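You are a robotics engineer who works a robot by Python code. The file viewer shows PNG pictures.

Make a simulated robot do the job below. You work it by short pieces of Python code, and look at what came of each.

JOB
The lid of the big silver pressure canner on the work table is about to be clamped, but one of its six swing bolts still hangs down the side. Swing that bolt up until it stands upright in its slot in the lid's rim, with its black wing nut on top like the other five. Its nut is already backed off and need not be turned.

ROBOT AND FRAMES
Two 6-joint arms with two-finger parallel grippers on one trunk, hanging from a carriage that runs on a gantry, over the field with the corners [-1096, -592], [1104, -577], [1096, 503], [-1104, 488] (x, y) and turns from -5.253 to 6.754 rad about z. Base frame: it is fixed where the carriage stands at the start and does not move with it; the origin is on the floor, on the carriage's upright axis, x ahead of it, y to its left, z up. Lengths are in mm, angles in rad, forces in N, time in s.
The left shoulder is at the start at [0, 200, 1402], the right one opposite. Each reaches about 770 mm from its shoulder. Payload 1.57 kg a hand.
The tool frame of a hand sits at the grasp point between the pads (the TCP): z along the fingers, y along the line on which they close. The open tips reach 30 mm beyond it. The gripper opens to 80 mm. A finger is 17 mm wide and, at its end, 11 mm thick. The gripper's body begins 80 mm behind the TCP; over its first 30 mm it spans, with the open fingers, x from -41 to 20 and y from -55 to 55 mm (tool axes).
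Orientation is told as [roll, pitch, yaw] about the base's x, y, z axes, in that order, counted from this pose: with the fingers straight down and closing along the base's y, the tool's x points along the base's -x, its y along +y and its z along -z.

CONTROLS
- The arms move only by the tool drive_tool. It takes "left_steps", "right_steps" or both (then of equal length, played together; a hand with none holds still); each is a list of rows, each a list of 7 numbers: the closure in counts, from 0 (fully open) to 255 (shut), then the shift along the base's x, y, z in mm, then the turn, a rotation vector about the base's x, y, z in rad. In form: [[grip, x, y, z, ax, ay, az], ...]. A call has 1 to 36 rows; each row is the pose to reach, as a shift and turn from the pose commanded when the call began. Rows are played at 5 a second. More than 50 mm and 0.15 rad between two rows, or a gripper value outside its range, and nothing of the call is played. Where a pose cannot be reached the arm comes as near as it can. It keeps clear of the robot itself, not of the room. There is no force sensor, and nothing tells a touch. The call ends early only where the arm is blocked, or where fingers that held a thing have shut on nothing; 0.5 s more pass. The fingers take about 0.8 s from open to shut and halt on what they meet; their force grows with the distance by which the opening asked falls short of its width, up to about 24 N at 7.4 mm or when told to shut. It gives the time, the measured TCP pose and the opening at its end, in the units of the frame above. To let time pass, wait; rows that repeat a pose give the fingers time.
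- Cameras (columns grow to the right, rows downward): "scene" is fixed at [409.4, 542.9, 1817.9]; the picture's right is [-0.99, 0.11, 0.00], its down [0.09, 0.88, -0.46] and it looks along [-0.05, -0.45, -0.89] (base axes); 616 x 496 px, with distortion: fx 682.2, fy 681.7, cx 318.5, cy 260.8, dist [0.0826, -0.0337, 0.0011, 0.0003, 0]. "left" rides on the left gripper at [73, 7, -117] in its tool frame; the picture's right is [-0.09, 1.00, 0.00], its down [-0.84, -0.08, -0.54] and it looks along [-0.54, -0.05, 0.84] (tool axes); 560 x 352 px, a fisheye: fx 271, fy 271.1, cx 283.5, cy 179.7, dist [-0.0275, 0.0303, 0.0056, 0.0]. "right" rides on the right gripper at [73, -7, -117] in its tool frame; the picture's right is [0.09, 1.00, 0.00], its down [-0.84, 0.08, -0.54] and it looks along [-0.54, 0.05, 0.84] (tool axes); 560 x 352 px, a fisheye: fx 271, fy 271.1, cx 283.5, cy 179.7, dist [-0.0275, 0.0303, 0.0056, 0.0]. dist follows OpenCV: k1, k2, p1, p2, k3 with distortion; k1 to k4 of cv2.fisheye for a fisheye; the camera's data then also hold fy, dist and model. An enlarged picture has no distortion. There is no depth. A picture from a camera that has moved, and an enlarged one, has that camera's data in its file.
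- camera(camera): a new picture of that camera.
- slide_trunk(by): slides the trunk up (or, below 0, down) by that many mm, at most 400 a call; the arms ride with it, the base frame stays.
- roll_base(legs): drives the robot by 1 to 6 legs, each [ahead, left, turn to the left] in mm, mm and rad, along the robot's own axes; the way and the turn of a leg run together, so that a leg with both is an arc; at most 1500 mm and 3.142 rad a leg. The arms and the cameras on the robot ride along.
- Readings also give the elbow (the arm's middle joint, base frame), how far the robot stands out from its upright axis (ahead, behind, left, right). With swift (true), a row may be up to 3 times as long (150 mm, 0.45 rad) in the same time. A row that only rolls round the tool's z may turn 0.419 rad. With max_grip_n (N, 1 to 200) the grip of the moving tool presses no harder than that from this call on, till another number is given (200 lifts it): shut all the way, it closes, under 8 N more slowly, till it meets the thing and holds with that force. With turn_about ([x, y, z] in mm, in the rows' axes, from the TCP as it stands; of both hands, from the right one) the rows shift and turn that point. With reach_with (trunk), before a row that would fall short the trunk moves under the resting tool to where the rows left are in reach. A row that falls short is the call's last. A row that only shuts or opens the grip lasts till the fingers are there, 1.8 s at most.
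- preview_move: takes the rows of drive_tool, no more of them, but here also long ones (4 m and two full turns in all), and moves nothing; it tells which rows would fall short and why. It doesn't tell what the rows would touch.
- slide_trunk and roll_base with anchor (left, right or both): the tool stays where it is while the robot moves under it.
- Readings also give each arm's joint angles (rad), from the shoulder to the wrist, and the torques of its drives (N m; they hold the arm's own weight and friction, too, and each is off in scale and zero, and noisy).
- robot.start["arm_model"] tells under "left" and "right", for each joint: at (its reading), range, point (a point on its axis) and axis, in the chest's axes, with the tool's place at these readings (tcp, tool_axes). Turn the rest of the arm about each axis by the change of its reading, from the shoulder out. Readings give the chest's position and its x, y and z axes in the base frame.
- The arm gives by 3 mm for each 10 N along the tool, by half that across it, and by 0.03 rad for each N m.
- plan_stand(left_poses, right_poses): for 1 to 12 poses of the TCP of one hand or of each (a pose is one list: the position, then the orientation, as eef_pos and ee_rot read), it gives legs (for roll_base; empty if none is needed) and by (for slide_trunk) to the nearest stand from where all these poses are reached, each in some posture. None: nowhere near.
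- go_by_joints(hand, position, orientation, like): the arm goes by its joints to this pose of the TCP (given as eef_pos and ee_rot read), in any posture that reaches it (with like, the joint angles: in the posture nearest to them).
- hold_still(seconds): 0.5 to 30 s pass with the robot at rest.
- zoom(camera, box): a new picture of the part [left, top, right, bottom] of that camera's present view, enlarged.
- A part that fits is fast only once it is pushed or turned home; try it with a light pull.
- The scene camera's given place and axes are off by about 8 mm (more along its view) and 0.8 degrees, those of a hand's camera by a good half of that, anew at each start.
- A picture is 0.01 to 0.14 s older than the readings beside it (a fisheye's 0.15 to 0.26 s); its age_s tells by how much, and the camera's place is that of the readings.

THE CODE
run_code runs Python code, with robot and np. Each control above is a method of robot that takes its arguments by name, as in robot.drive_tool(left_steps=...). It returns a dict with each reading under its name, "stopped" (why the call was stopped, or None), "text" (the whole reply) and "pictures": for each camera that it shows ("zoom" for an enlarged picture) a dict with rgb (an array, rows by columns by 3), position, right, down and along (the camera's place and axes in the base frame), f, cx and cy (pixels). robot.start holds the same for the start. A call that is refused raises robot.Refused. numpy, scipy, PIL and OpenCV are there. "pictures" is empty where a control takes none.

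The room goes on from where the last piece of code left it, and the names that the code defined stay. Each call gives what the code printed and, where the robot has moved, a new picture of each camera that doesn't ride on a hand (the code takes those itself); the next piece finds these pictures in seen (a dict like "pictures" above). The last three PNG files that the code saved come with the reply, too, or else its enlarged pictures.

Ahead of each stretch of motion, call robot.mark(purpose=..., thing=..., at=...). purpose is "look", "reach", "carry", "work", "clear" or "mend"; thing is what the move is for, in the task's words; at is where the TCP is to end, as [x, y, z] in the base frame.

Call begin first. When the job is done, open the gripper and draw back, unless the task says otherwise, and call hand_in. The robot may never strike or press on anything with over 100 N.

Request:
begin()

```text
The code runs in /workdir/runs/start0.
clock: 0.0
left_eef_pos: [520.1, 200.5, 1040.0]
left_ee_rot: [-0.001, -1.0, -0.001]
left_finger_gap: 80.1
left_joint angles: [0.0, 0.216, 0.0, 1.7, 0.0, -0.916, 0.0]
left_joint torques: [0.19, 7.35, 0.41, 5.11, 0.01, 0.83, 0.03]
left_elbow: [99.4, 199.7, 1112.4]
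right_eef_pos: [519.2, -199.3, 1040.9]
right_ee_rot: [-0.001, -0.999, 0.0]
right_finger_gap: 80.0
right_joint angles: [0.0, 0.216, 0.0, 1.705, 0.0, -0.922, 0.0]
right_joint torques: [0.09, 7.05, 0.23, 6.1, 0.02, 1.13, 0.06]
right_elbow: [97.6, -199.0, 1112.6]
trunk travel left (down, up): [-562.0, 74.0]
robot x, y, heading: [0.4, 0.5, 0.004]
stands out: [549.0, 94.0, 263.0, 263.0]
chest position: [0.4, -0.5, 1402.2]
chest axes: [[1.0, 0.0, 0.0], [0.0, 1.0, 0.0], [0.0, 0.0, 1.0]]
at 0 s; pictures: scene
```

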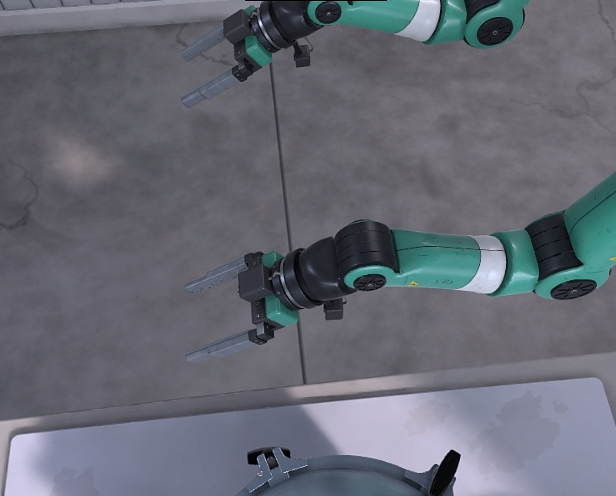

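```python
from PIL import Image
import json
def save(p,name): Image.fromarray(p['rgb']).save(name)
print(robot.start.keys())
print(robot.start['arm_model'])
for c in ['left','right']:
    r=robot.camera(camera=c); p=r['pictures'][c]; save(p,c+'.png')
    print({k:v for k,v in p.items() if k!='rgb'})
r=robot.zoom(camera='scene',box=[200,396,500,496]); p=r['pictures']['zoom']; save(p,'z.png')
print({k:v for k,v in p.items() if k!='rgb'})
print({k:v for k,v in robot.start['pictures']['scene'].items() if k!='rgb'})
```

```text
dict_keys(['stopped', 'text', 'clock', 'left_eef_pos', 'left_ee_rot', 'left_finger_gap', 'left_joint angles', 'left_joint torques', 'left_elbow', 'right_eef_pos', 'right_ee_rot', 'right_finger_gap', 'right_joint angles', 'right_joint torques', 'right_elbow', 'trunk travel left (down, up)', 'robot x, y, heading', 'stands out', 'chest position', 'chest axes', 'pictures', 'arm_model'])
{'left': {'at': [0.0, 0.21642, 0.0, 1.70065, 0.0, -0.91717, 0.0], 'range': [[-1.8675, 1.8675], [-1.15192, 2.16421], [0.0, 0.0], [0.03491, 2.56563], [-2.86234, 2.86234], [-0.95993, 2.00713], [-3.00197, 3.00197]], 'point': [[0.0, 199.6, 95.2], [0.0, 199.6, 0.0], [19.5, 199.6, -88.7], [97.7, 199.6, -288.6], [179.8, 199.6, -294.5], [330.2, 199.6, -240.3], [389.1, 199.6, -278.1]], 'axis': [[0.0, 0.0, 1.0], [0.0, -1.0, 0.0], [0.0, 0.0, 0.0], [0.0, -1.0, 0.0], [-0.9406, 0.0, -0.3394], [0.0, -1.0, 0.0], [-0.8415, 0.0, 0.5403]], 'slides': [False, False, False, False, False, False, False], 'tcp': [519.5, 199.6, -361.8], 'tool_axes': [[-0.5403, 0.0, -0.8415], [0.0, 1.0, 0.0], [0.8415, 0.0, -0.5403]]}, 'right': {'at': [0.00017, 0.2159, 0.0, 1.70536, 0.00052, -0.92136, -0.00052], 'range': [[-1.8675, 1.8675], [-1.15192, 2.16421], [0.0, 0.0], [0.03491, 2.56563], [-2.86234, 2.86234], [-0.95993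, 2.00713], [-3.00197, 3.00197]], 'point': [[0.0, -199.6, 95.2], [0.0, -199.6, 0.0], [19.5, -199.6, -88.7], [97.6, -199.6, -288.7], [179.7, -199.6, -294.2], [329.8, -199.6, -239.3], [388.7, -199.6, -277.1]], 'axis': [[0.0, 0.0, -1.0], [-0.0002, -1.0, 0.0], [0.0, 0.0, 0.0], [-0.0002, -1.0, 0.0], [0.9392, -0.0002, 0.3435], [0.0, -1.0, -0.0005], [0.8415, 0.0002, -0.5403]], 'slides': [False, False, False, False, False, False, False], 'tcp': [519.2, -199.6, -360.9], 'tool_axes': [[-0.5403, -0.0002, -0.8415], [-0.0003, 1.0, 0.0], [0.8415, 0.0002, -0.5403]]}}
{'position': array([ 381.2,  205.8, 1041.4]), 'right': array([0.0506, 0.9957, 0.0766]), 'down': array([-0.0038, -0.0765,  0.9971]), 'along': array([ 0.9988, -0.0508,  0.    ]), 'f': 271.0, 'cx': 283.5, 'cy': 179.7, 'fy': 271.1, 'dist': array([-0.0275,  0.0303,  0.0056,  0.    ]), 'model': 'fisheye', 'age_s': 0.24}
{'position': array([ 381.1, -208.1, 1044.8]), 'right': array([-0.0485,  0.9958, -0.0775]), 'down': array([-0.0054,  0.0773,  0.997 ]), 'along': array([0.9988, 0.0488, 0.0016]), 'f': 271.0, 'cx': 283.5, 'cy': 179.7, 'fy': 271.1, 'dist': array([-0.0275,  0.0303,  0.0056,  0.    ]), 'model': 'fisheye', 'age_s': 0.167}
{'position': array([ 409.4,  542.9, 1817.9]), 'right': array([-0.9944,  0.1056,  0.    ]), 'down': array([ 0.0939,  0.8843, -0.4573]), 'along': array([-0.0483, -0.4548, -0.8893]), 'f': 1411.6, 'cx': 243.7, 'cy': -33.9, 'age_s': 0.059}
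{'position': array([ 409.4,  542.9, 1817.9]), 'right': array([-0.9944,  0.1056,  0.    ]), 'down': array([ 0.0939,  0.8843, -0.4573]), 'along': array([-0.0483, -0.4548, -0.8893]), 'f': 682.2, 'cx': 318.5, 'cy': 260.8, 'fy': 681.7, 'dist': array([ 0.0826, -0.0337,  0.0011,  0.0003,  0.    ]), 'model': 'radial', 'age_s': 0.059}
at 0 s; pictures: left.png, right.png, z.png
```

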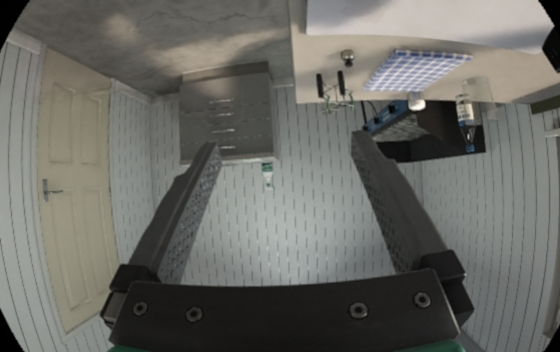

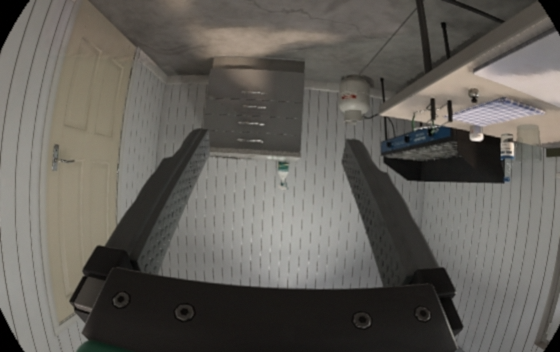

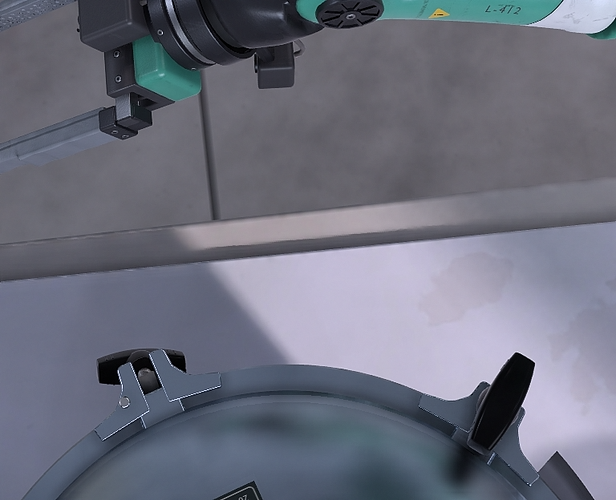

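```python
r=robot.zoom(camera='scene',box=[225,426,315,496]); z1=r['pictures']['zoom']; save(z1,'z1.png')
r=robot.zoom(camera='scene',box=[395,426,485,496]); z2=r['pictures']['zoom']; save(z2,'z2.png')
r=robot.zoom(camera='left',box=[400,0,560,120]); z3=r['pictures']['zoom']; save(z3,'z3.png')
for z in (z1,z2,z3): print({k:v for k,v in z.items() if k!='rgb'}, z['rgb'].shape)
```

```text
{'position': array([ 409.4,  542.9, 1817.9]), 'right': array([-0.9944,  0.1056,  0.    ]), 'down': array([ 0.0939,  0.8843, -0.4573]), 'along': array([-0.0483, -0.4548, -0.8893]), 'f': 4701.3, 'cx': 639.9, 'cy': -1118.4, 'age_s': 0.059} (500, 616, 3)
{'position': array([ 409.4,  542.9, 1817.9]), 'right': array([-0.9944,  0.1056,  0.    ]), 'down': array([ 0.0939,  0.8843, -0.4573]), 'along': array([-0.0483, -0.4548, -0.8893]), 'f': 4710.0, 'cx': -522.4, 'cy': -1118.1, 'age_s': 0.059} (500, 616, 3)
{'position': array([ 381.2,  205.8, 1041.4]), 'right': array([0.0506, 0.9957, 0.0766]), 'down': array([-0.0038, -0.0765,  0.9971]), 'along': array([ 0.9988, -0.0508,  0.    ]), 'f': 294.1, 'cx': -70.9, 'cy': 630.6, 'age_s': 0.24} (560, 560, 3)
at 0 s; pictures: z1.png, z2.png, z3.png
```

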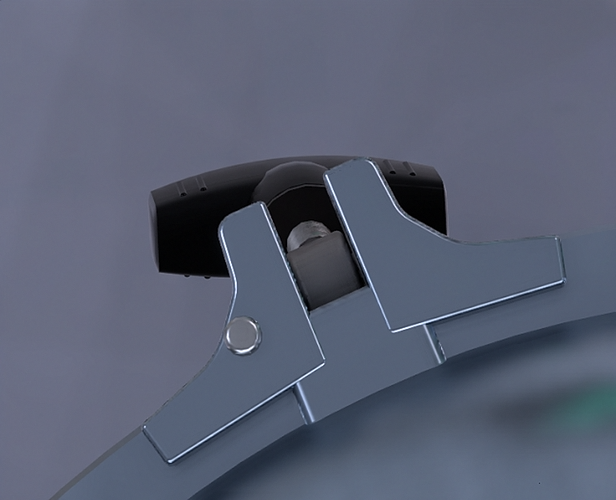

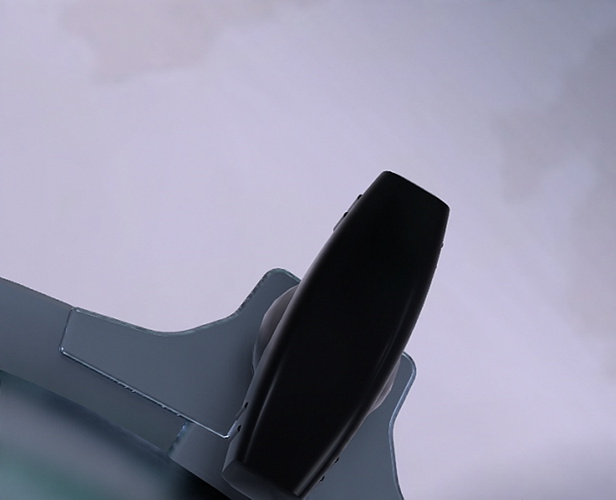

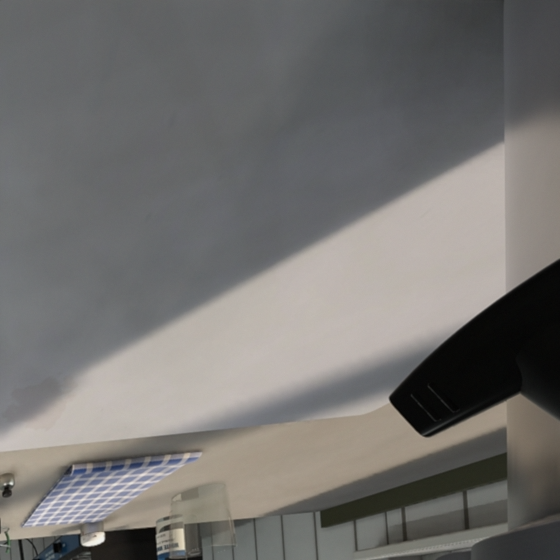

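```python
import cv2
from scipy.spatial.transform import Rotation as Rot
def ray(p,u,v):
    K=np.array([[p['f'],0,p['cx']],[0,p.get('fy',p['f']),p['cy']],[0,0,1.]])
    pt=np.array([[[u,v]]],float)
    m=p.get('model')
    if m=='fisheye':
        xd=(u-p['cx'])/p['f']; yd=(v-p['cy'])/p['fy']; td=np.hypot(xd,yd); k=p['dist']; t=td
        for _ in range(30):
            f=t*(1+k[0]*t**2+k[1]*t**4+k[2]*t**6+k[3]*t**8)-td
            t-=f/(1+3*k[0]*t**2+5*k[1]*t**4+7*k[2]*t**6+9*k[3]*t**8)
        c=np.array([np.sin(t)*xd/td,np.sin(t)*yd/td,np.cos(t)])
    elif m=='radial':
        x,y=cv2.undistortPoints(pt,K,np.array(p['dist']))[0,0]; c=np.array([x,y,1])
    else: c=np.array([(u-p['cx'])/p['f'],(v-p['cy'])/p['f'],1])
    d=c[0]*np.array(p['right'])+c[1]*np.array(p['down'])+c[2]*np.array(p['along'])
    return np.array(p['position'],float), d/np.linalg.norm(d)
def proj(p,X):
    d=np.array(X,float)-p['position']; c=np.array([d@p['right'],d@p['down'],d@p['along']])
    m=p.get('model')
    if m=='fisheye':
        r=np.hypot(c[0],c[1]); t=np.arctan2(r,c[2]); k=p['dist']; td=t*(1+k[0]*t**2+k[1]*t**4+k[2]*t**6+k[3]*t**8)
        return np.array([p['cx']+p['f']*td*c[0]/r,p['cy']+p['fy']*td*c[1]/r])
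    if m=='radial':
        K=np.array([[p['f'],0,p['cx']],[0,p['fy'],p['cy']],[0,0,1.]])
        return cv2.projectPoints(c[None],np.zeros(3),np.zeros(3),K,np.array(p['dist']))[0][0,0]
    return np.array([p['cx']+p['f']*c[0]/c[2],p['cy']+p['f']*c[1]/c[2]])
def tri(*rays):
    A=np.zeros((3,3));b=np.zeros(3)
    for o,d in rays:
        M=np.eye(3)-np.outer(d,d);A+=M;b+=M@o
    X=np.linalg.solve(A,b)
    return X.round(1),[round(float(np.linalg.norm(np.cross(X-o,d))),1) for o,d in rays]
def atz(r,z): o,d=r; return (o+d*(z-o[2])/d[2]).round(1)
np.set_printoptions(suppress=True,precision=3,linewidth=150)
print(tri(ray(z1,153,230),ray(z3,405,415)))
for z in (1000,1050,1100):
    print(z,[atz(ray(z1,*q),z) for q in [(153,230),(445,200),(262,202),(325,172),(325,362),(392,331)]], atz(ray(z2,335,345),z))
r=robot.zoom(camera='left',box=[490,0,560,130]); z4=r['pictures']['zoom']; save(z4,'z1.png')
r=robot.zoom(camera='right',box=[380,0,560,180]); z5=r['pictures']['zoom']; save(z5,'z2.png')
r=robot.zoom(camera='left',box=[280,0,500,180]); z6=r['pictures']['zoom']; save(z6,'z3.png')
```

```text
(array([481.4, 365.8, 981.4]), [5.9, 5.9])
1000 [array([ 474.8,  372.9, 1000. ]), array([ 424.9,  373.1, 1000. ]), array([ 456. ,  370.2, 1000. ]), array([ 444.9,  366.3, 1000. ]), array([ 447.3,  397.7, 1000. ]), array([ 435.7,  393.9, 1000. ])] [ 250.7  415.3 1000. ]
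1050 [array([ 470.8,  383.3, 1050. ]), array([ 423.9,  383.5, 1050. ]), array([ 453.2,  380.7, 1050. ]), array([ 442.8,  377.1, 1050. ]), array([ 445. ,  406.6, 1050. ]), array([ 434.1,  403. , 1050. ])] [ 260.4  423.1 1050. ]
1100 [array([ 466.8,  393.7, 1100. ]), array([ 423. ,  393.9, 1100. ]), array([ 450.3,  391.3, 1100. ]), array([ 440.6,  387.9, 1100. ]), array([ 442.7,  415.5, 1100. ]), array([ 432.5,  412.1, 1100. ])] [ 270.1  430.9 1100. ]
at 0 s; pictures: z1.png, z2.png, z3.png
```

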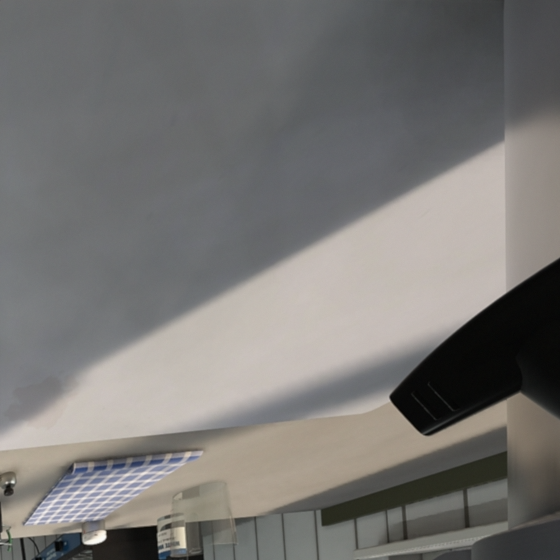

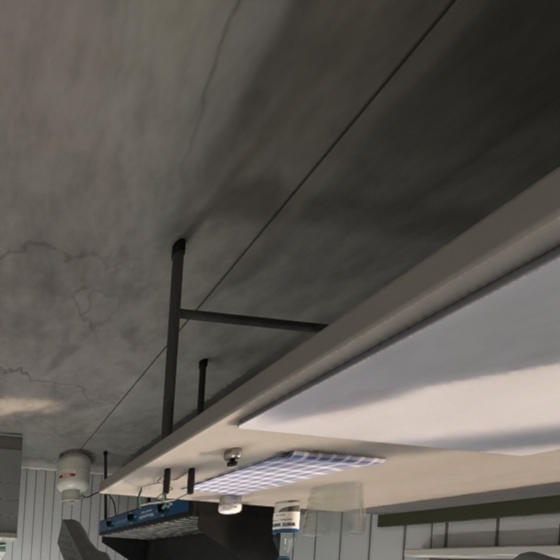

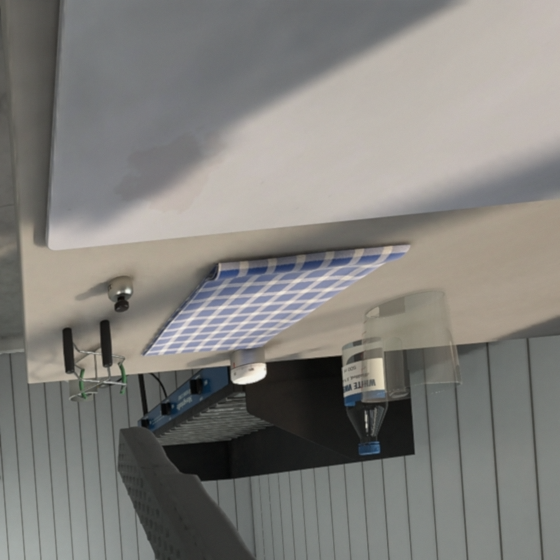

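```python
sc=robot.start['pictures']['scene']
print('mat corner',tri(ray(sc,11,435),ray(z6,48,249),ray(z5,238,428)), tri(ray(z6,48,249),ray(z5,238,428)))
print('table corner',tri(ray(z6,28,383),ray(z5,100,493)))
for q in [(0,421),(616,353),(11,435),(603,378)]: print(atz(ray(sc,*q),860))
r=robot.zoom(camera='scene',box=[225,406,485,496]); z7=r['pictures']['zoom']; 
Image.fromarray(z7['rgb']).resize((1232,1000),Image.LANCZOS).save('z1.png')
```

```text
mat corner (array([849.9, 246.6, 764. ]), [4.8, 3.0, 4.0]) (array([858.2, 248.6, 761.4]), [0.9, 0.9])
table corner (array([1424.5,  227.4,  745.3]), [0.4, 0.4])
[822.3 254.3 860. ]
[-57.  248.6 860. ]
[805.4 275.6 860. ]
[-27.3 283.3 860. ]
at 0 s; pictures: z1.png
```

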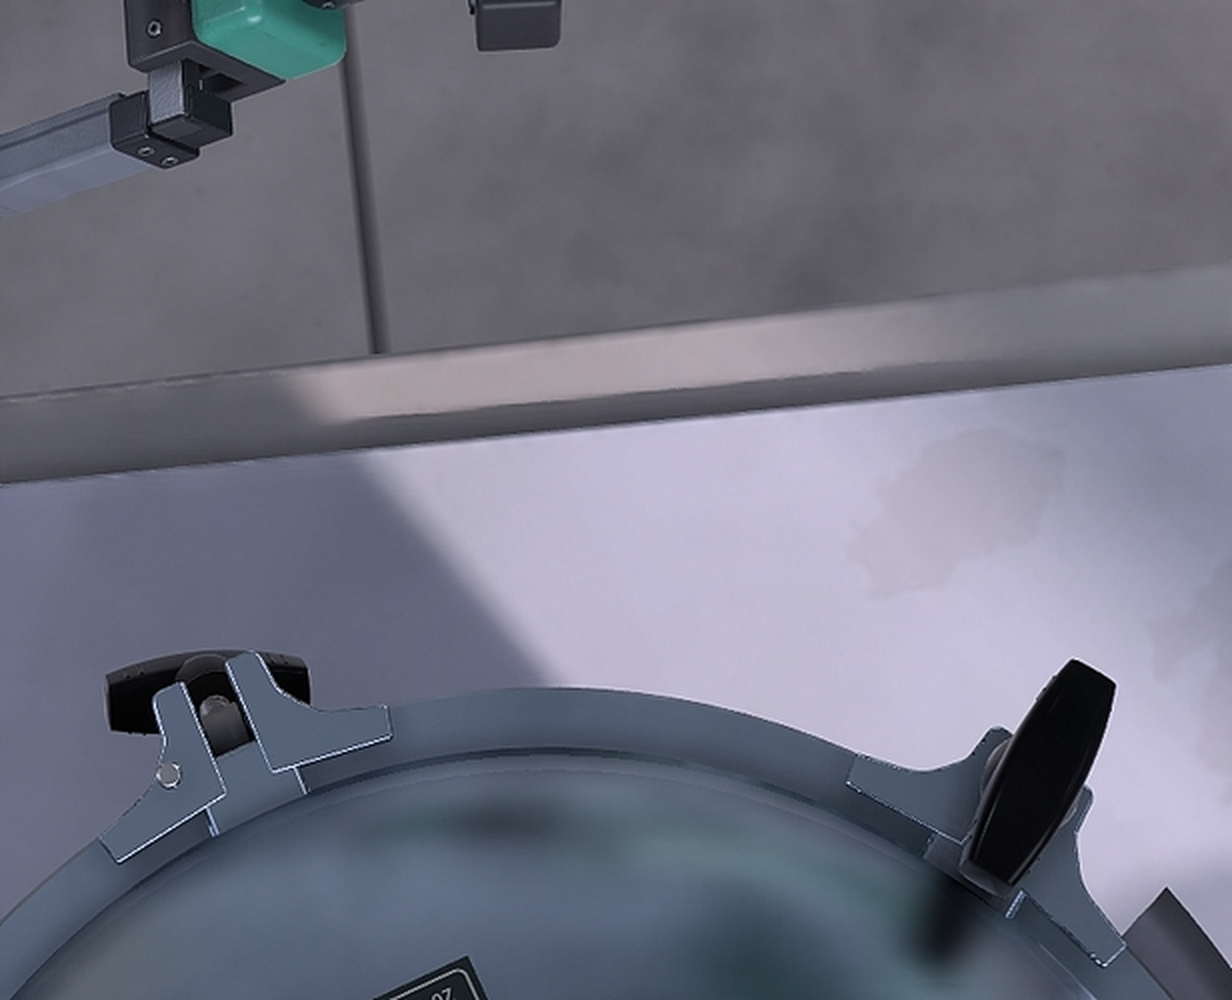

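```python
def bright(p,g=0.5,s=2):
    a=(255*(p['rgb']/255.)**g).astype(np.uint8); im=Image.fromarray(a); return im.resize((im.width*s,im.height*s),Image.LANCZOS)
bright(z1).save('z1.png'); bright(z2).save('z2.png'); bright(z3).save('z3.png')
a,b=atz(ray(z1,153,232),985),atz(ray(z1,445,205),985); print(a,b,np.linalg.norm(a-b))
for z in (1060,1080,1100,1120):
    a,b=atz(ray(z2,418,186),z),atz(ray(z2,264,480),z); print(z,a,b,np.linalg.norm(a-b))
# rim circle
pts=[(0,920),(50,877),(100,842),(395,704),(480,690),(560,686),(650,692),(750,714),(850,752),(1130,945),(1170,998)]
for z in (1030,1050,1070):
    P=np.array([atz(ray(z7,u/2,v/2),z)[:2] for u,v in pts])
    A=np.c_[2*P,np.ones(len(P))]; s=np.linalg.lstsq(A,(P**2).sum(1),rcond=None)[0]; R=np.sqrt(s[2]+s[0]**2+s[1]**2)
    print(z,s[:2],R,(np.linalg.norm(P-s[:2],axis=1)-R).round(1))
```

```text
[476.  370.1 985. ] [425.2 370.9 985. ] 50.806298822094895
1060 [ 244.6  402.  1060. ] [ 277.   443.4 1060. ] 52.57109471943682
1080 [ 249.   405.7 1080. ] [ 280.5  446.  1080. ] 51.1501710652076
1100 [ 253.3  409.4 1100. ] [ 284.   448.6 1100. ] 49.790862615544256
1120 [ 257.7  413.2 1120. ] [ 287.5  451.3 1120. ] 48.369928674745864
1030 [386.387 563.357] 177.6674865983474 [ 0.6  0.1 -0.8 -0.2  0.   0.2  0.4  0.1 -0.4  0.6 -0.5]
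1050 [386.95  562.837] 173.16304377617868 [ 0.7  0.  -0.9 -0.2 -0.   0.2  0.3  0.1 -0.4  0.6 -0.5]
1070 [387.564 562.173] 168.53030690474125 [ 0.6  0.  -0.8 -0.2 -0.   0.2  0.4  0.1 -0.4  0.6 -0.5]
at 0 s; pictures: z1.png, z2.png, z3.png
```

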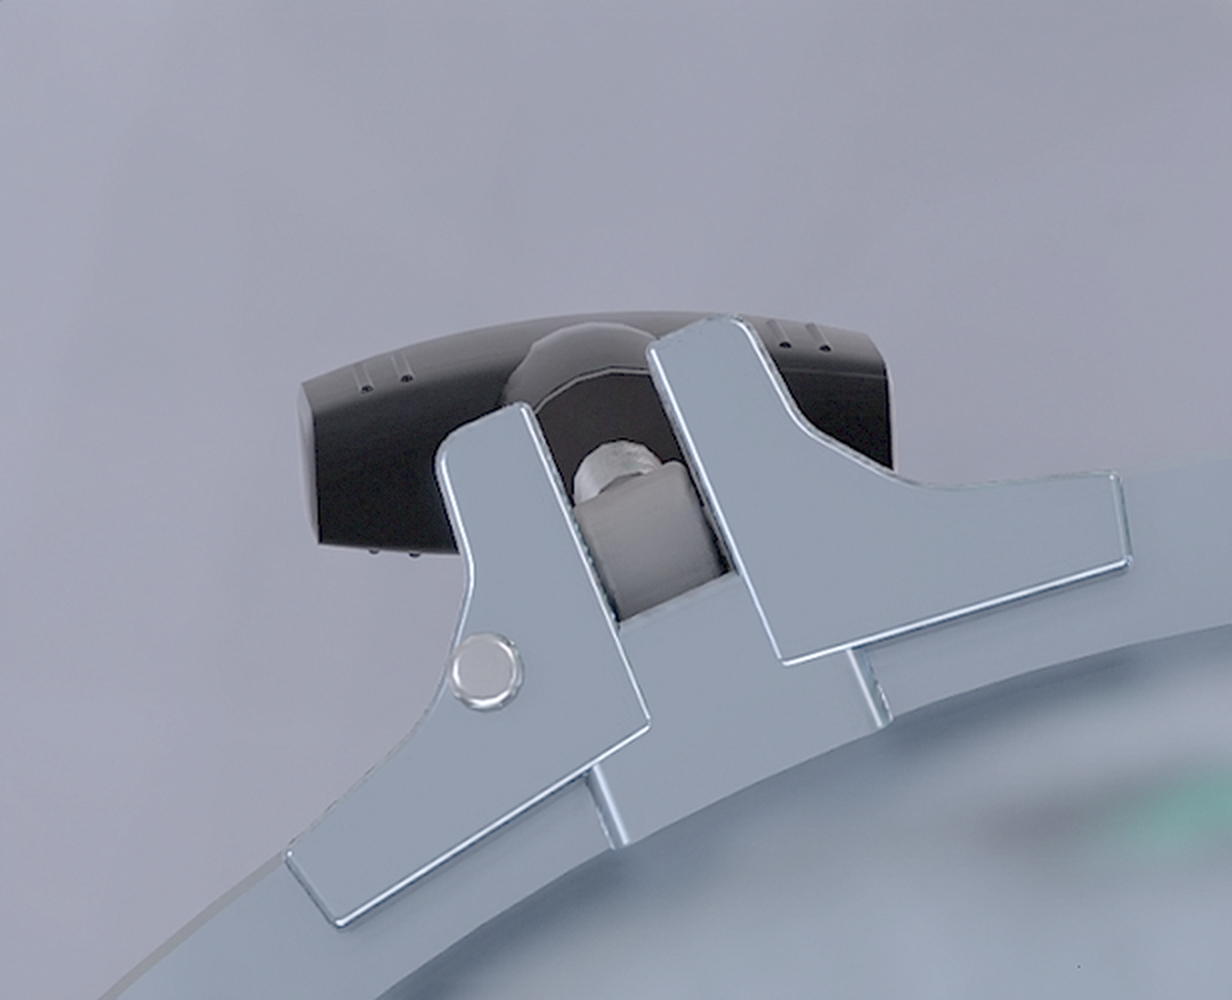

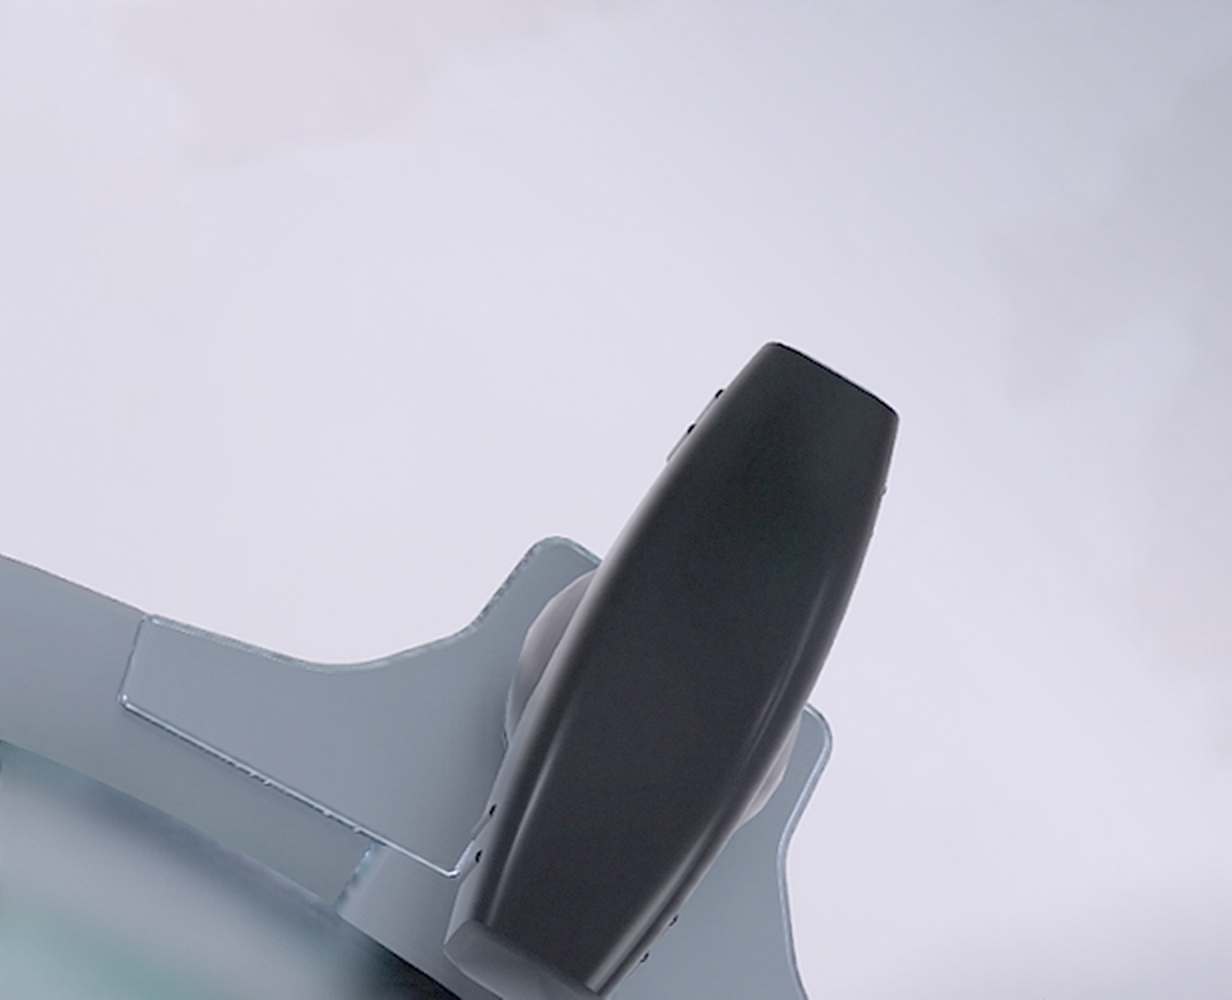

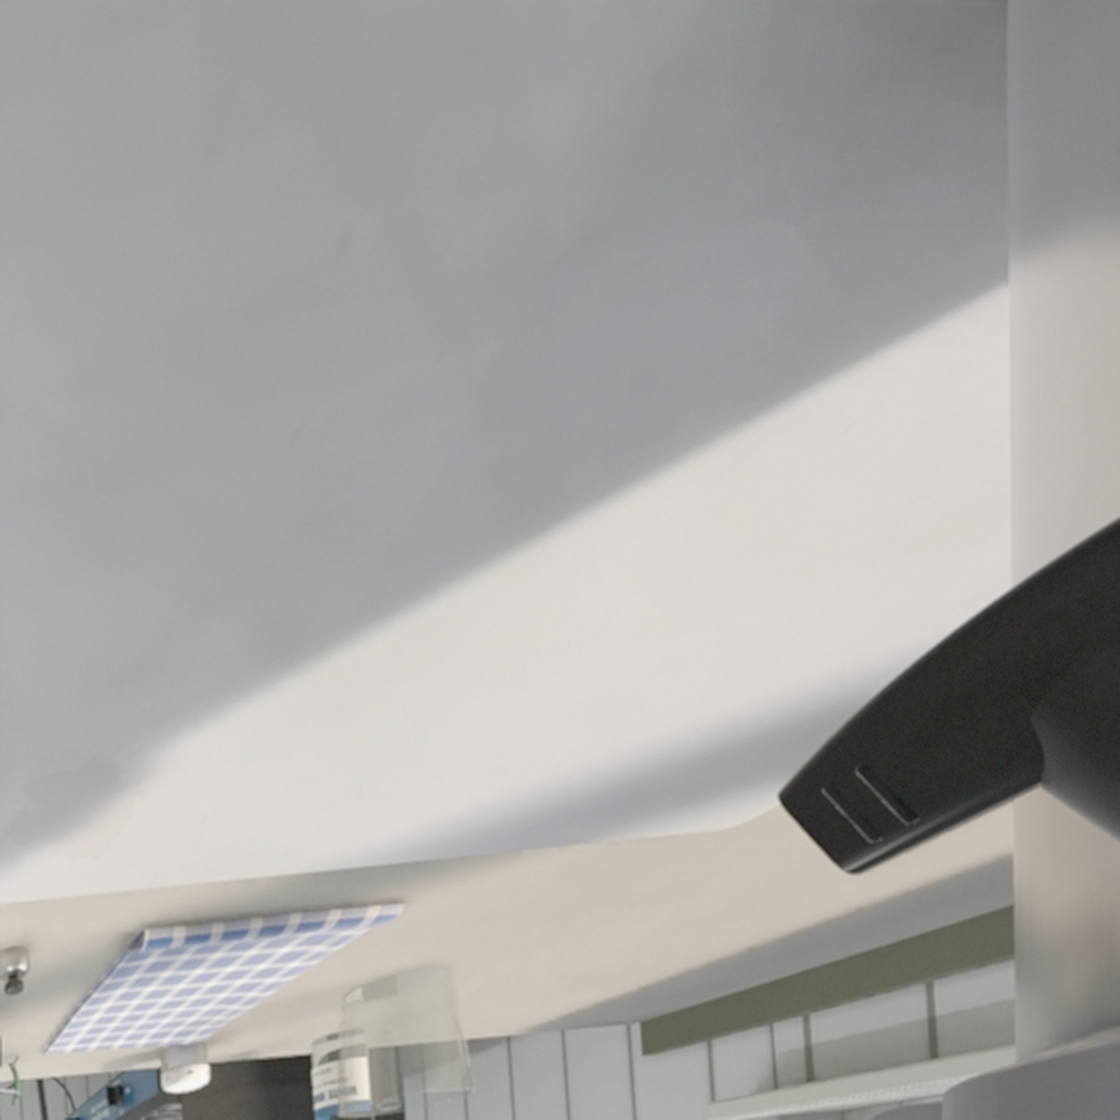

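```python
from scipy.optimize import least_squares
AM=robot.start['arm_model']['left']
R0=np.diag([-1.,1,-1])
def Rof(rpy): return Rot.from_euler('xyz',rpy).as_matrix()@R0
def rpyof(R): return Rot.from_matrix(R@R0.T).as_euler('xyz')
TA=np.array(AM['tool_axes']).T
print(TA, Rof(robot.start['left_ee_rot']))
J=[0,1,3,4,5,6]
def fk(q):
    R=np.eye(3);t=np.zeros(3);pts=[]
    for k,j in enumerate(J):
        a=np.array(AM['axis'][j]);a=a/np.linalg.norm(a);p=np.array(AM['point'][j])
        pts.append(R@p+t)
        Rj=Rot.from_rotvec(a*(q[k]-AM['at'][j])).as_matrix()
        t=R@(p-Rj@p)+t;R=R@Rj
    return R@np.array(AM['tcp'])+t,R@TA,pts
lo=np.array([AM['range'][j][0] for j in J]);hi=np.array([AM['range'][j][1] for j in J])
def ik(P,R,stand,q0):
    Rb=Rot.from_euler('z',stand[3]).as_matrix();Pl=Rb.T@(P-np.array(stand[:3]));Rl=Rb.T@R
    def f(q):
        p,r,_=fk(q);return np.r_[p-Pl,200*Rot.from_matrix(r@Rl.T).as_rotvec()]
    s=least_squares(f,np.clip(q0,lo+1e-3,hi-1e-3),bounds=(lo,hi));return s.x,np.linalg.norm(s.fun)
up=np.array([0,0,1.])
def swing(H,n,N0,w0,e0,e1,total,k,off=20):
    t=np.cross(n,up)  # rotation about t takes down -> outward -> up
    out=[]
    for s in np.linspace(0,1,k):
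        Rr=Rot.from_rotvec(t*total*s).as_matrix();N=H+Rr@(N0-H);y=Rr@w0
        e=e0+(e1-e0)*s; z=-n*np.cos(e)-up*np.sin(e); z=z-(z@y)*y; z/=np.linalg.norm(z)
        out.append((N-off*z,np.c_[np.cross(y,z),y,z],N))
    return out
n=np.array([0.313,-0.95,0]);n/=np.linalg.norm(n)
for stand in [(150,-220,1302,0.45),(180,-220,1332,0.45),(200,-200,1402,0.45),(200,-220,1302,0.5)]:
  for e0,e1 in [(-0.2,1.0),(0.1,1.0)]:
    path=swing(np.array([446,388,1035.]),n,np.array([451,371,985.]),np.array([-1.,0,0]),e0,e1,2.8,5)
    q=np.array([0,0.4,1.2,1.5,1.2,-1.5]);print(stand,e0,e1)
    for P,R,N in [(path[0][0]-70*path[0][1][:,2],path[0][1],path[0][2])]+path:
        q,e=ik(P,R,stand,q);print('  ',N.round(),q,round(e,1))
```

```text
[[-0.54   0.     0.842]
 [ 0.     1.     0.   ]
 [-0.842  0.    -0.54 ]] [[-0.54   0.002  0.841]
 [ 0.001  1.    -0.002]
 [-0.841 -0.001 -0.54 ]]
(150, -220, 1302, 0.45) -0.2 1.0
   [451. 371. 985.] [-0.189  0.699  0.251  1.252  1.456 -0.91 ] 8.3
   [451. 371. 985.] [-0.029  0.748  0.251  1.163  1.297 -0.908] 13.1
   [ 460.  344. 1008.] [-0.121  0.624  0.853  1.596  1.3   -1.283] 0.0
   [ 462.  338. 1044.] [-0.114  0.707  1.149  1.961  1.495 -1.571] 0.0
   [ 456.  355. 1076.] [-0.002  0.943  1.107  2.261  1.729 -1.707] 0.0
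   [ 445.  388. 1088.] [ 0.169  1.339  0.505  2.592  1.715 -1.659] 0.0
(150, -220, 1302, 0.45) 0.1 1.0
   [451. 371. 985.] [-0.202  0.459  1.138  1.686  1.327 -1.624] 0.0
   [451. 371. 985.] [-0.042  0.569  0.913  1.647  1.156 -1.52 ] 0.0
   [ 460.  344. 1008.] [-0.093  0.561  1.2    1.919  1.3   -1.645] 0.0
   [ 462.  338. 1044.] [-0.078  0.7    1.297  2.128  1.54  -1.72 ] 0.0
   [ 456.  355. 1076.] [ 0.022  0.947  1.154  2.336  1.758 -1.748] 0.0
   [ 445.  388. 1088.] [ 0.169  1.339  0.505  2.592  1.715 -1.659] 0.0
(180, -220, 1332, 0.45) -0.2 1.0
   [451. 371. 985.] [-0.168  0.624  0.251  1.233  1.461 -0.833] 9.2
   [451. 371. 985.] [ 0.002  0.675  0.251  1.129  1.303 -0.83 ] 13.4
   [ 460.  344. 1008.] [-0.097  0.514  0.923  1.582  1.275 -1.242] 0.0
   [ 462.  338. 1044.] [-0.091  0.579  1.264  1.967  1.469 -1.567] 0.0
   [ 456.  355. 1076.] [ 0.026  0.799  1.281  2.268  1.729 -1.746] 0.0
   [ 445.  388. 1088.] [ 0.203  1.112  0.893  2.58   1.835 -1.773] 0.0
(180, -220, 1332, 0.45) 0.1 1.0
   [451. 371. 985.] [-0.182  0.357  1.177  1.67   1.301 -1.562] 0.0
   [451. 371. 985.] [-0.012  0.471  0.957  1.619  1.123 -1.462] 0.0
   [ 460.  344. 1008.] [-0.067  0.447  1.271  1.914  1.262 -1.613] 0.0
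   [ 462.  338. 1044.] [-0.052  0.572  1.411  2.139  1.513 -1.72 ] 0.0
   [ 456.  355. 1076.] [ 0.052  0.805  1.324  2.344  1.759 -1.786] 0.0
   [ 445.  388. 1088.] [ 0.203  1.112  0.893  2.58   1.835 -1.773] 0.0
(200, -200, 1402, 0.45) -0.2 1.0
   [451. 371. 985.] [-0.205  0.515  0.251  1.268  1.427 -0.74 ] 35.2
   [451. 371. 985.] [-0.016  0.563  0.251  1.134  1.28  -0.735] 36.7
   [ 460.  344. 1008.] [-0.128  0.586  0.453  1.48   1.321 -0.831] 0.0
   [ 462.  338. 1044.] [-0.12   0.469  1.162  1.935  1.417 -1.358] 0.0
   [ 456.  355. 1076.] [ 0.006  0.623  1.32   2.274  1.654 -1.629] 0.0
   [ 445.  388. 1088.] [ 0.195  0.887  1.08   2.584  1.806 -1.746] 0.0
(200, -200, 1402, 0.45) 0.1 1.0
   [451. 371. 985.] [-0.223  0.358  0.863  1.593  1.322 -1.236] 0.0
   [451. 371. 985.] [-0.038  0.532  0.511  1.451  1.162 -1.04 ] 0.0
   [ 460.  344. 1008.] [-0.096  0.376  1.09   1.827  1.215 -1.349] 0.0
   [ 462.  338. 1044.] [-0.079  0.435  1.35   2.113  1.43  -1.538] 0.0
   [ 456.  355. 1076.] [ 0.034  0.622  1.376  2.351  1.679 -1.68 ] 0.0
   [ 445.  388. 1088.] [ 0.195  0.887  1.08   2.584  1.806 -1.746] 0.0
(200, -220, 1302, 0.5) -0.2 1.0
   [451. 371. 985.] [-0.198  0.444  0.72   1.253  1.385 -1.102] 0.0
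   [451. 371. 985.] [-0.029  0.565  0.566  1.162  1.253 -1.014] 0.0
   [ 460.  344. 1008.] [-0.127  0.449  1.164  1.636  1.262 -1.428] 0.0
   [ 462.  338. 1044.] [-0.122  0.569  1.411  1.984  1.507 -1.701] 0.0
   [ 456.  355. 1076.] [-0.004  0.819  1.377  2.26   1.79  -1.848] 0.0
   [ 445.  388. 1088.] [ 0.174  1.136  0.973  2.567  1.912 -1.847] 0.0
(200, -220, 1302, 0.5) 0.1 1.0
   [451. 371. 985.] [-0.212  0.31   1.378  1.714  1.299 -1.723] 0.0
   [451. 371. 985.] [-0.039  0.409  1.19   1.702  1.116 -1.654] 0.0
   [ 460.  344. 1008.] [-0.095  0.425  1.436  1.961  1.293 -1.759] 0.0
   [ 462.  338. 1044.] [-0.081  0.578  1.532  2.152  1.567 -1.838] 0.0
   [ 456.  355. 1076.] [ 0.023  0.83   1.411  2.335  1.825 -1.881] 0.0
   [ 445.  388. 1088.] [ 0.174  1.136  0.973  2.567  1.912 -1.847] 0.0
at 0 s; pictures: none, as the robot has not moved
```

```python
robot.mark(purpose='reach',thing='wing nut of the hanging swing bolt',at=[561,225,1040])
r=robot.roll_base(legs=[[146,-246,0.5]]); print(r['text'])
L1=robot.camera(camera='left')['pictures']['left']; bright(L1,0.8).save('z1.png')
c=proj(L1,[448,380,1035]); print(c)
```

```text
clock: 2.1
left_eef_pos: [563.8, 219.1, 1040.0]
left_ee_rot: [-0.001, -1.001, 0.491]
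left_finger_gap: 80.1
left_joint angles: [0.0, 0.216, 0.0, 1.7, 0.0, -0.916, 0.0]
left_joint torques: [0.28, 7.23, 0.31, 5.18, -0.02, 0.85, 0.02]
left_elbow: [190.9, 21.1, 1114.0]
right_eef_pos: [751.9, -133.8, 1042.0]
right_ee_rot: [0.001, -1.001, 0.493]
right_finger_gap: 80.0
right_joint angles: [0.0, 0.216, 0.0, 1.705, 0.0, -0.922, 0.0]
right_joint torques: [0.21, 6.9, 0.16, 6.29, 0.02, 1.3, 0.01]
right_elbow: [381.0, -332.7, 1111.0]
trunk travel left (down, up): [-562.0, 74.0]
robot x, y, heading: [199.6, -201.0, 0.491]
stands out: [549.0, 94.0, 263.0, 263.0]
chest position: [200.3, -201.6, 1401.7]
chest axes: [[0.8817, 0.4718, 0.0], [-0.4718, 0.8817, 0.0], [0.0, 0.0, 1.0]]
[580.138 147.607]
at 2 s; pictures: scene, z1.png
```

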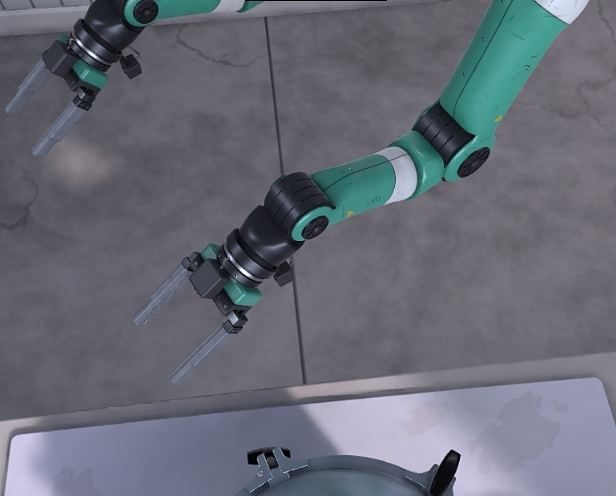

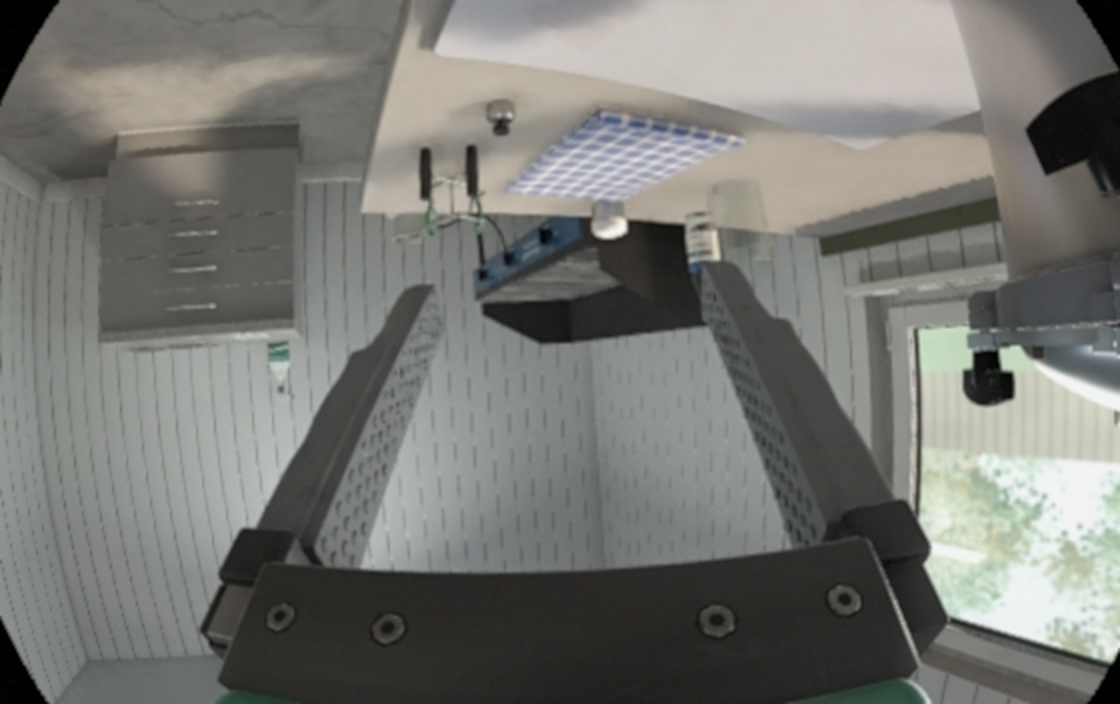

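```python
a1=robot.zoom(camera='left',box=[470,140,530,210])['pictures']['zoom']; bright(a1,0.7).save('z1.png')
a2=robot.zoom(camera='left',box=[505,30,560,110])['pictures']['zoom']; bright(a2,0.6).save('z2.png')
for z in (a1,a2): print({k:v for k,v in z.items() if k!='rgb'}, z['rgb'].shape)
```

```text
{'position': array([ 437.3,  159.9, 1041. ]), 'right': array([-0.426,  0.902,  0.076]), 'down': array([ 0.032, -0.069,  0.997]), 'along': array([0.904, 0.427, 0.001]), 'f': 1199.5, 'cx': -994.4, 'cy': 310.0, 'age_s': 0.21} (560, 560, 3)
{'position': array([ 437.3,  159.9, 1041. ]), 'right': array([-0.426,  0.902,  0.076]), 'down': array([ 0.032, -0.069,  0.997]), 'along': array([0.904, 0.427, 0.001]), 'f': 311.6, 'cx': -108.4, 'cy': 668.0, 'age_s': 0.21} (560, 560, 3)
at 2 s; pictures: z1.png, z2.png
```

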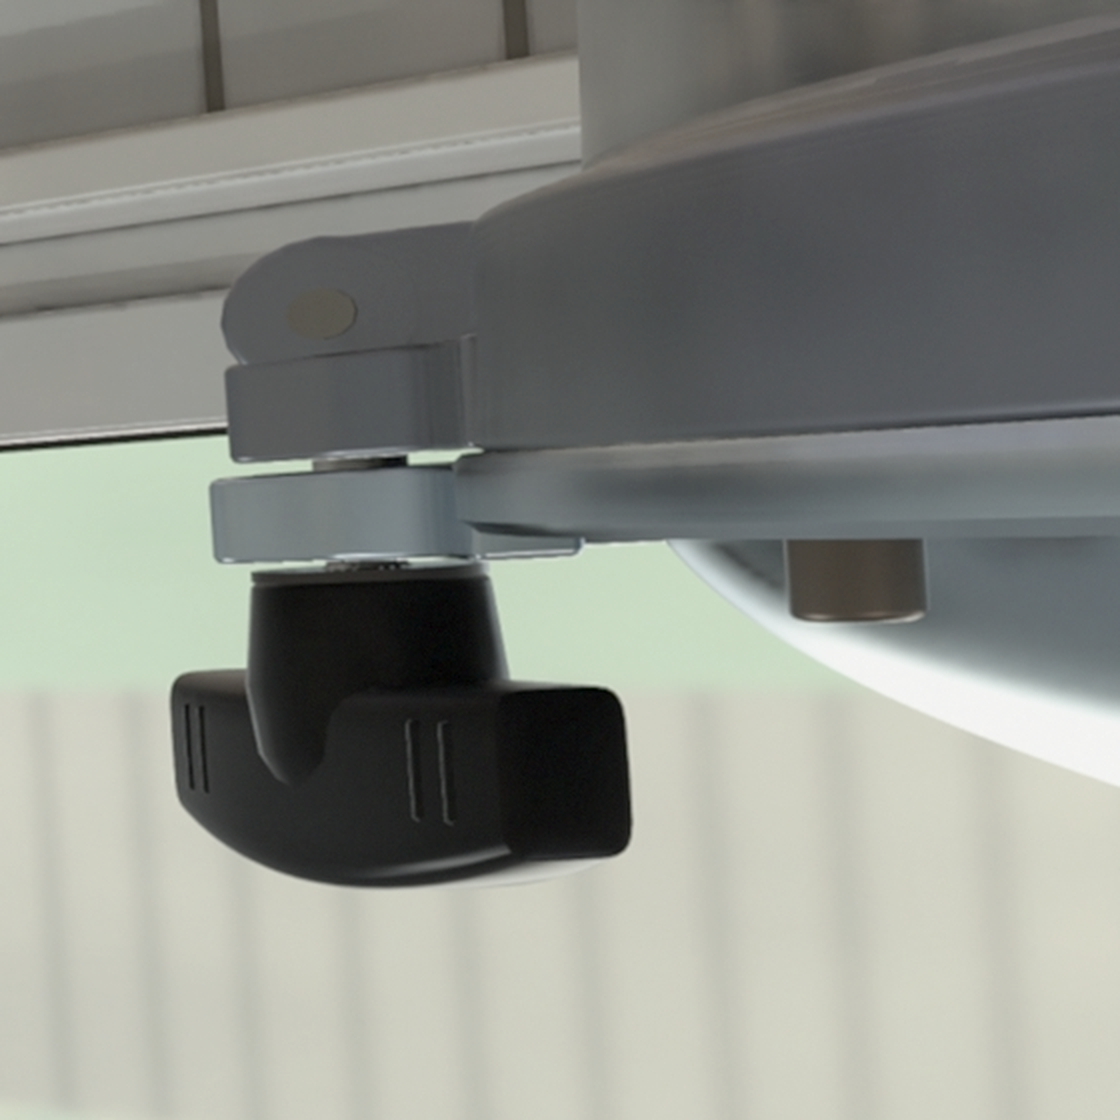

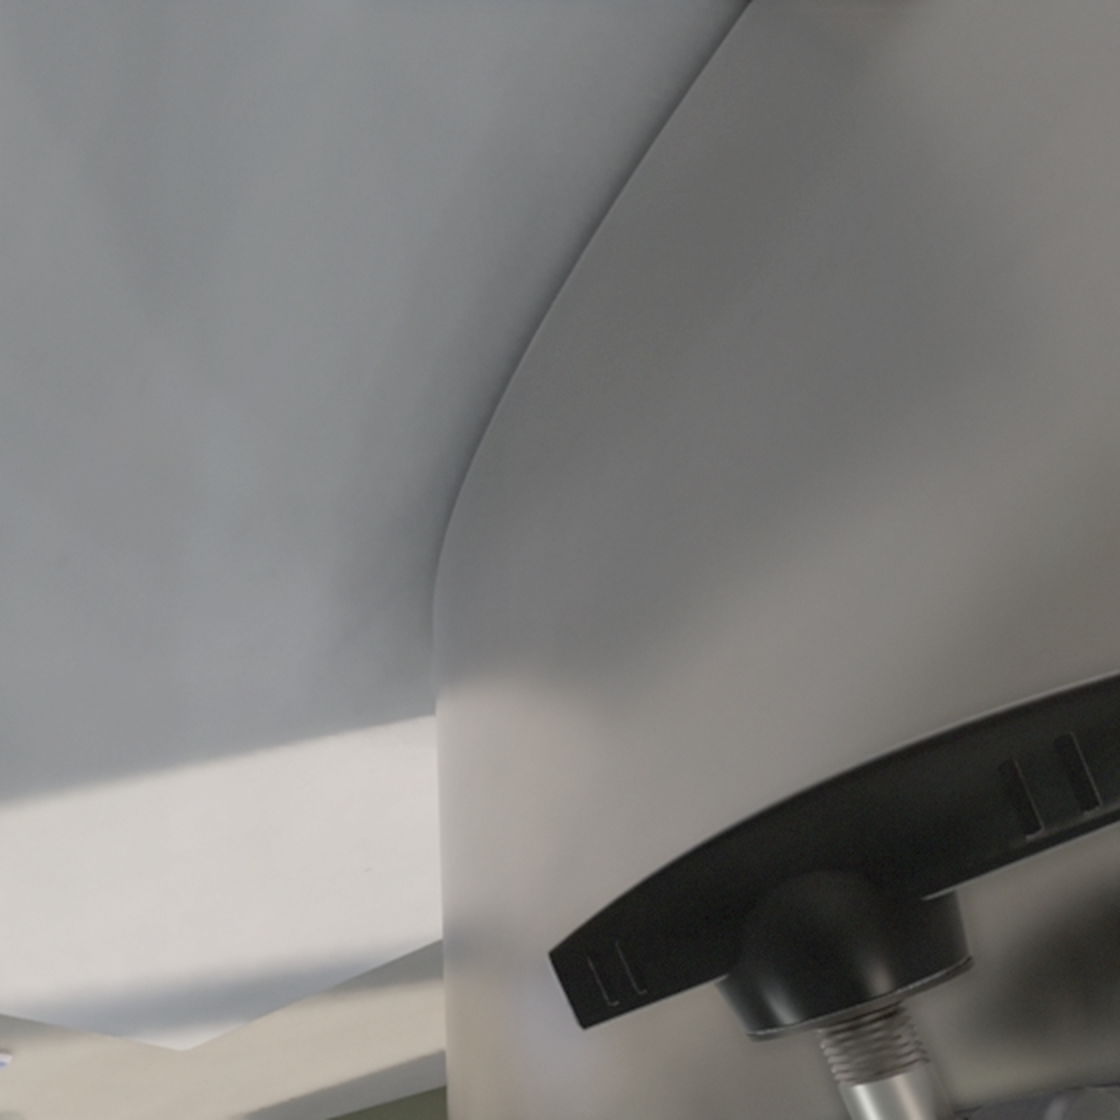

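```python
def r2(p,u,v): return ray(p,(u-0.5)/2,(v-0.5)/2)
print('end far',tri(r2(z3,780,797),r2(a2,550,955)))
print('end near',tri(r2(z3,848,872),r2(a2,584,1029)))
print('rib1',tri(r2(z3,878,840),r2(a2,613,1004)), tri(r2(z3,878,840),r2(a2,613,1004),r2(z1,366,388)))
print('rib2',tri(r2(z3,913,822),r2(a2,641,992)), tri(r2(z3,913,822),r2(a2,641,992),r2(z1,406,377)))
print('rib1 b',tri(r2(z3,826,787),r2(a2,592,955)))
o,d=r2(a1,368,570)
C=np.array([387,563.]); 
tt=(np.array([563,526])-o[:2])@d[:2]/(d[:2]@d[:2]); B=o+tt*d; print(B,np.linalg.norm(B[:2]-C))
D=np.linalg.norm((B-o)[:2])
for nm,q,dd in [('pin',(322,314),-12),('lug top',(365,562),0),('hub bot',(368,570),0),('wing bot',(372,682),0),('top',(385,886),0),('end c',(565,772),-24),('end c2',(178,740),20)]:
    o,d=r2(a1,*q); print(nm,(o+d*(D+dd)/np.linalg.norm(d[:2])).round(1))
```

```text
end far (array([481.1, 350.8, 979.2]), [0.5, 0.5])
end near (array([478.8, 356.2, 993.5]), [0.1, 0.1])
rib1 (array([474.9, 354.5, 991.1]), [0.3, 0.3]) (array([475.1, 362.5, 988.6]), [4.1, 1.3, 5.3])
rib2 (array([471.6, 354.1, 990.7]), [0.4, 0.4]) (array([471.7, 362. , 988.3]), [4.2, 1.3, 5.4])
rib1 b (array([475.8, 349.5, 982.1]), [0.1, 0.1])
[ 571.372  522.908 1056.209] 188.68092983813216
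pin [ 569.2  510.9 1026.8]
lug top [ 571.6  522.8 1055.3]
hub bot [ 571.4  522.9 1056.2]
wing bot [ 571.7  522.8 1069.1]
top [ 571.9  522.7 1092.7]
end c [ 550.3  504.8 1077.3]
end c2 [ 595.3  535.  1077.3]
at 2 s; pictures: none, as the robot has not moved
```

```python
stand=(200.3,-201.6,1401.7,0.491)
path=swing(np.array([446,381,1027.]),n,np.array([452,361,982.]),np.array([-1.,0.03,-0.12])/np.linalg.norm([-1.,0.03,-0.12]),0.18,1.0,2.7,5)
P,R,N=path[0]; Ppre=P-70*R[:,2]
q,e=ik(Ppre,R,stand,np.array([0,0.4,1.2,1.5,1.2,-1.5])); print(Ppre,rpyof(R),q,e)
qa=np.array([0,0.216,1.7,0,-0.916,0])
for s in np.linspace(0,1,7):
    p,r_,_=fk(qa+(q-qa)*s); Rb=Rot.from_euler('z',stand[3]).as_matrix()
    print([(Rb@(p+r_@np.array([0,y,30]))+stand[:3]).round() for y in (-50,50)])
qq=q
for P_,R_,N_ in path:
    qq,e=ik(P_,R_,stand,qq);print('  ',N_.round(),qq,round(e,1))
```

```text
[447.752 272.07  995.167] [-0.683 -1.381  2.215] [-0.267  0.3    1.004  1.645  1.271 -1.215] 2.9589204631620394e-13
[array([ 610.,  187., 1023.]), array([ 563.,  275., 1023.])]
[array([ 660.,  145., 1070.]), array([ 629.,  239., 1063.])]
[array([ 680.,  138., 1118.]), array([ 650.,  232., 1104.])]
[array([ 674.,  170., 1145.]), array([ 631.,  258., 1123.])]
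[array([ 642.,  225., 1132.]), array([ 578.,  296., 1102.])]
[array([ 585.,  278., 1078.]), array([ 498.,  318., 1048.])]
[array([499., 300., 997.]), array([400., 303., 985.])]
   [452. 361. 982.] [-0.083  0.456  0.693  1.52   1.096 -1.05 ] 0.0
   [ 459.  339. 1005.] [-0.14   0.405  1.06   1.857  1.221 -1.242] 0.0
   [ 461.  335. 1038.] [-0.116  0.501  1.248  2.137  1.461 -1.42 ] 0.0
   [ 455.  351. 1066.] [-0.003  0.71   1.198  2.372  1.695 -1.559] 0.0
   [ 446.  380. 1077.] [ 0.144  1.019  0.757  2.595  1.74  -1.617] 0.0
at 2 s; pictures: none, as the robot has not moved
```

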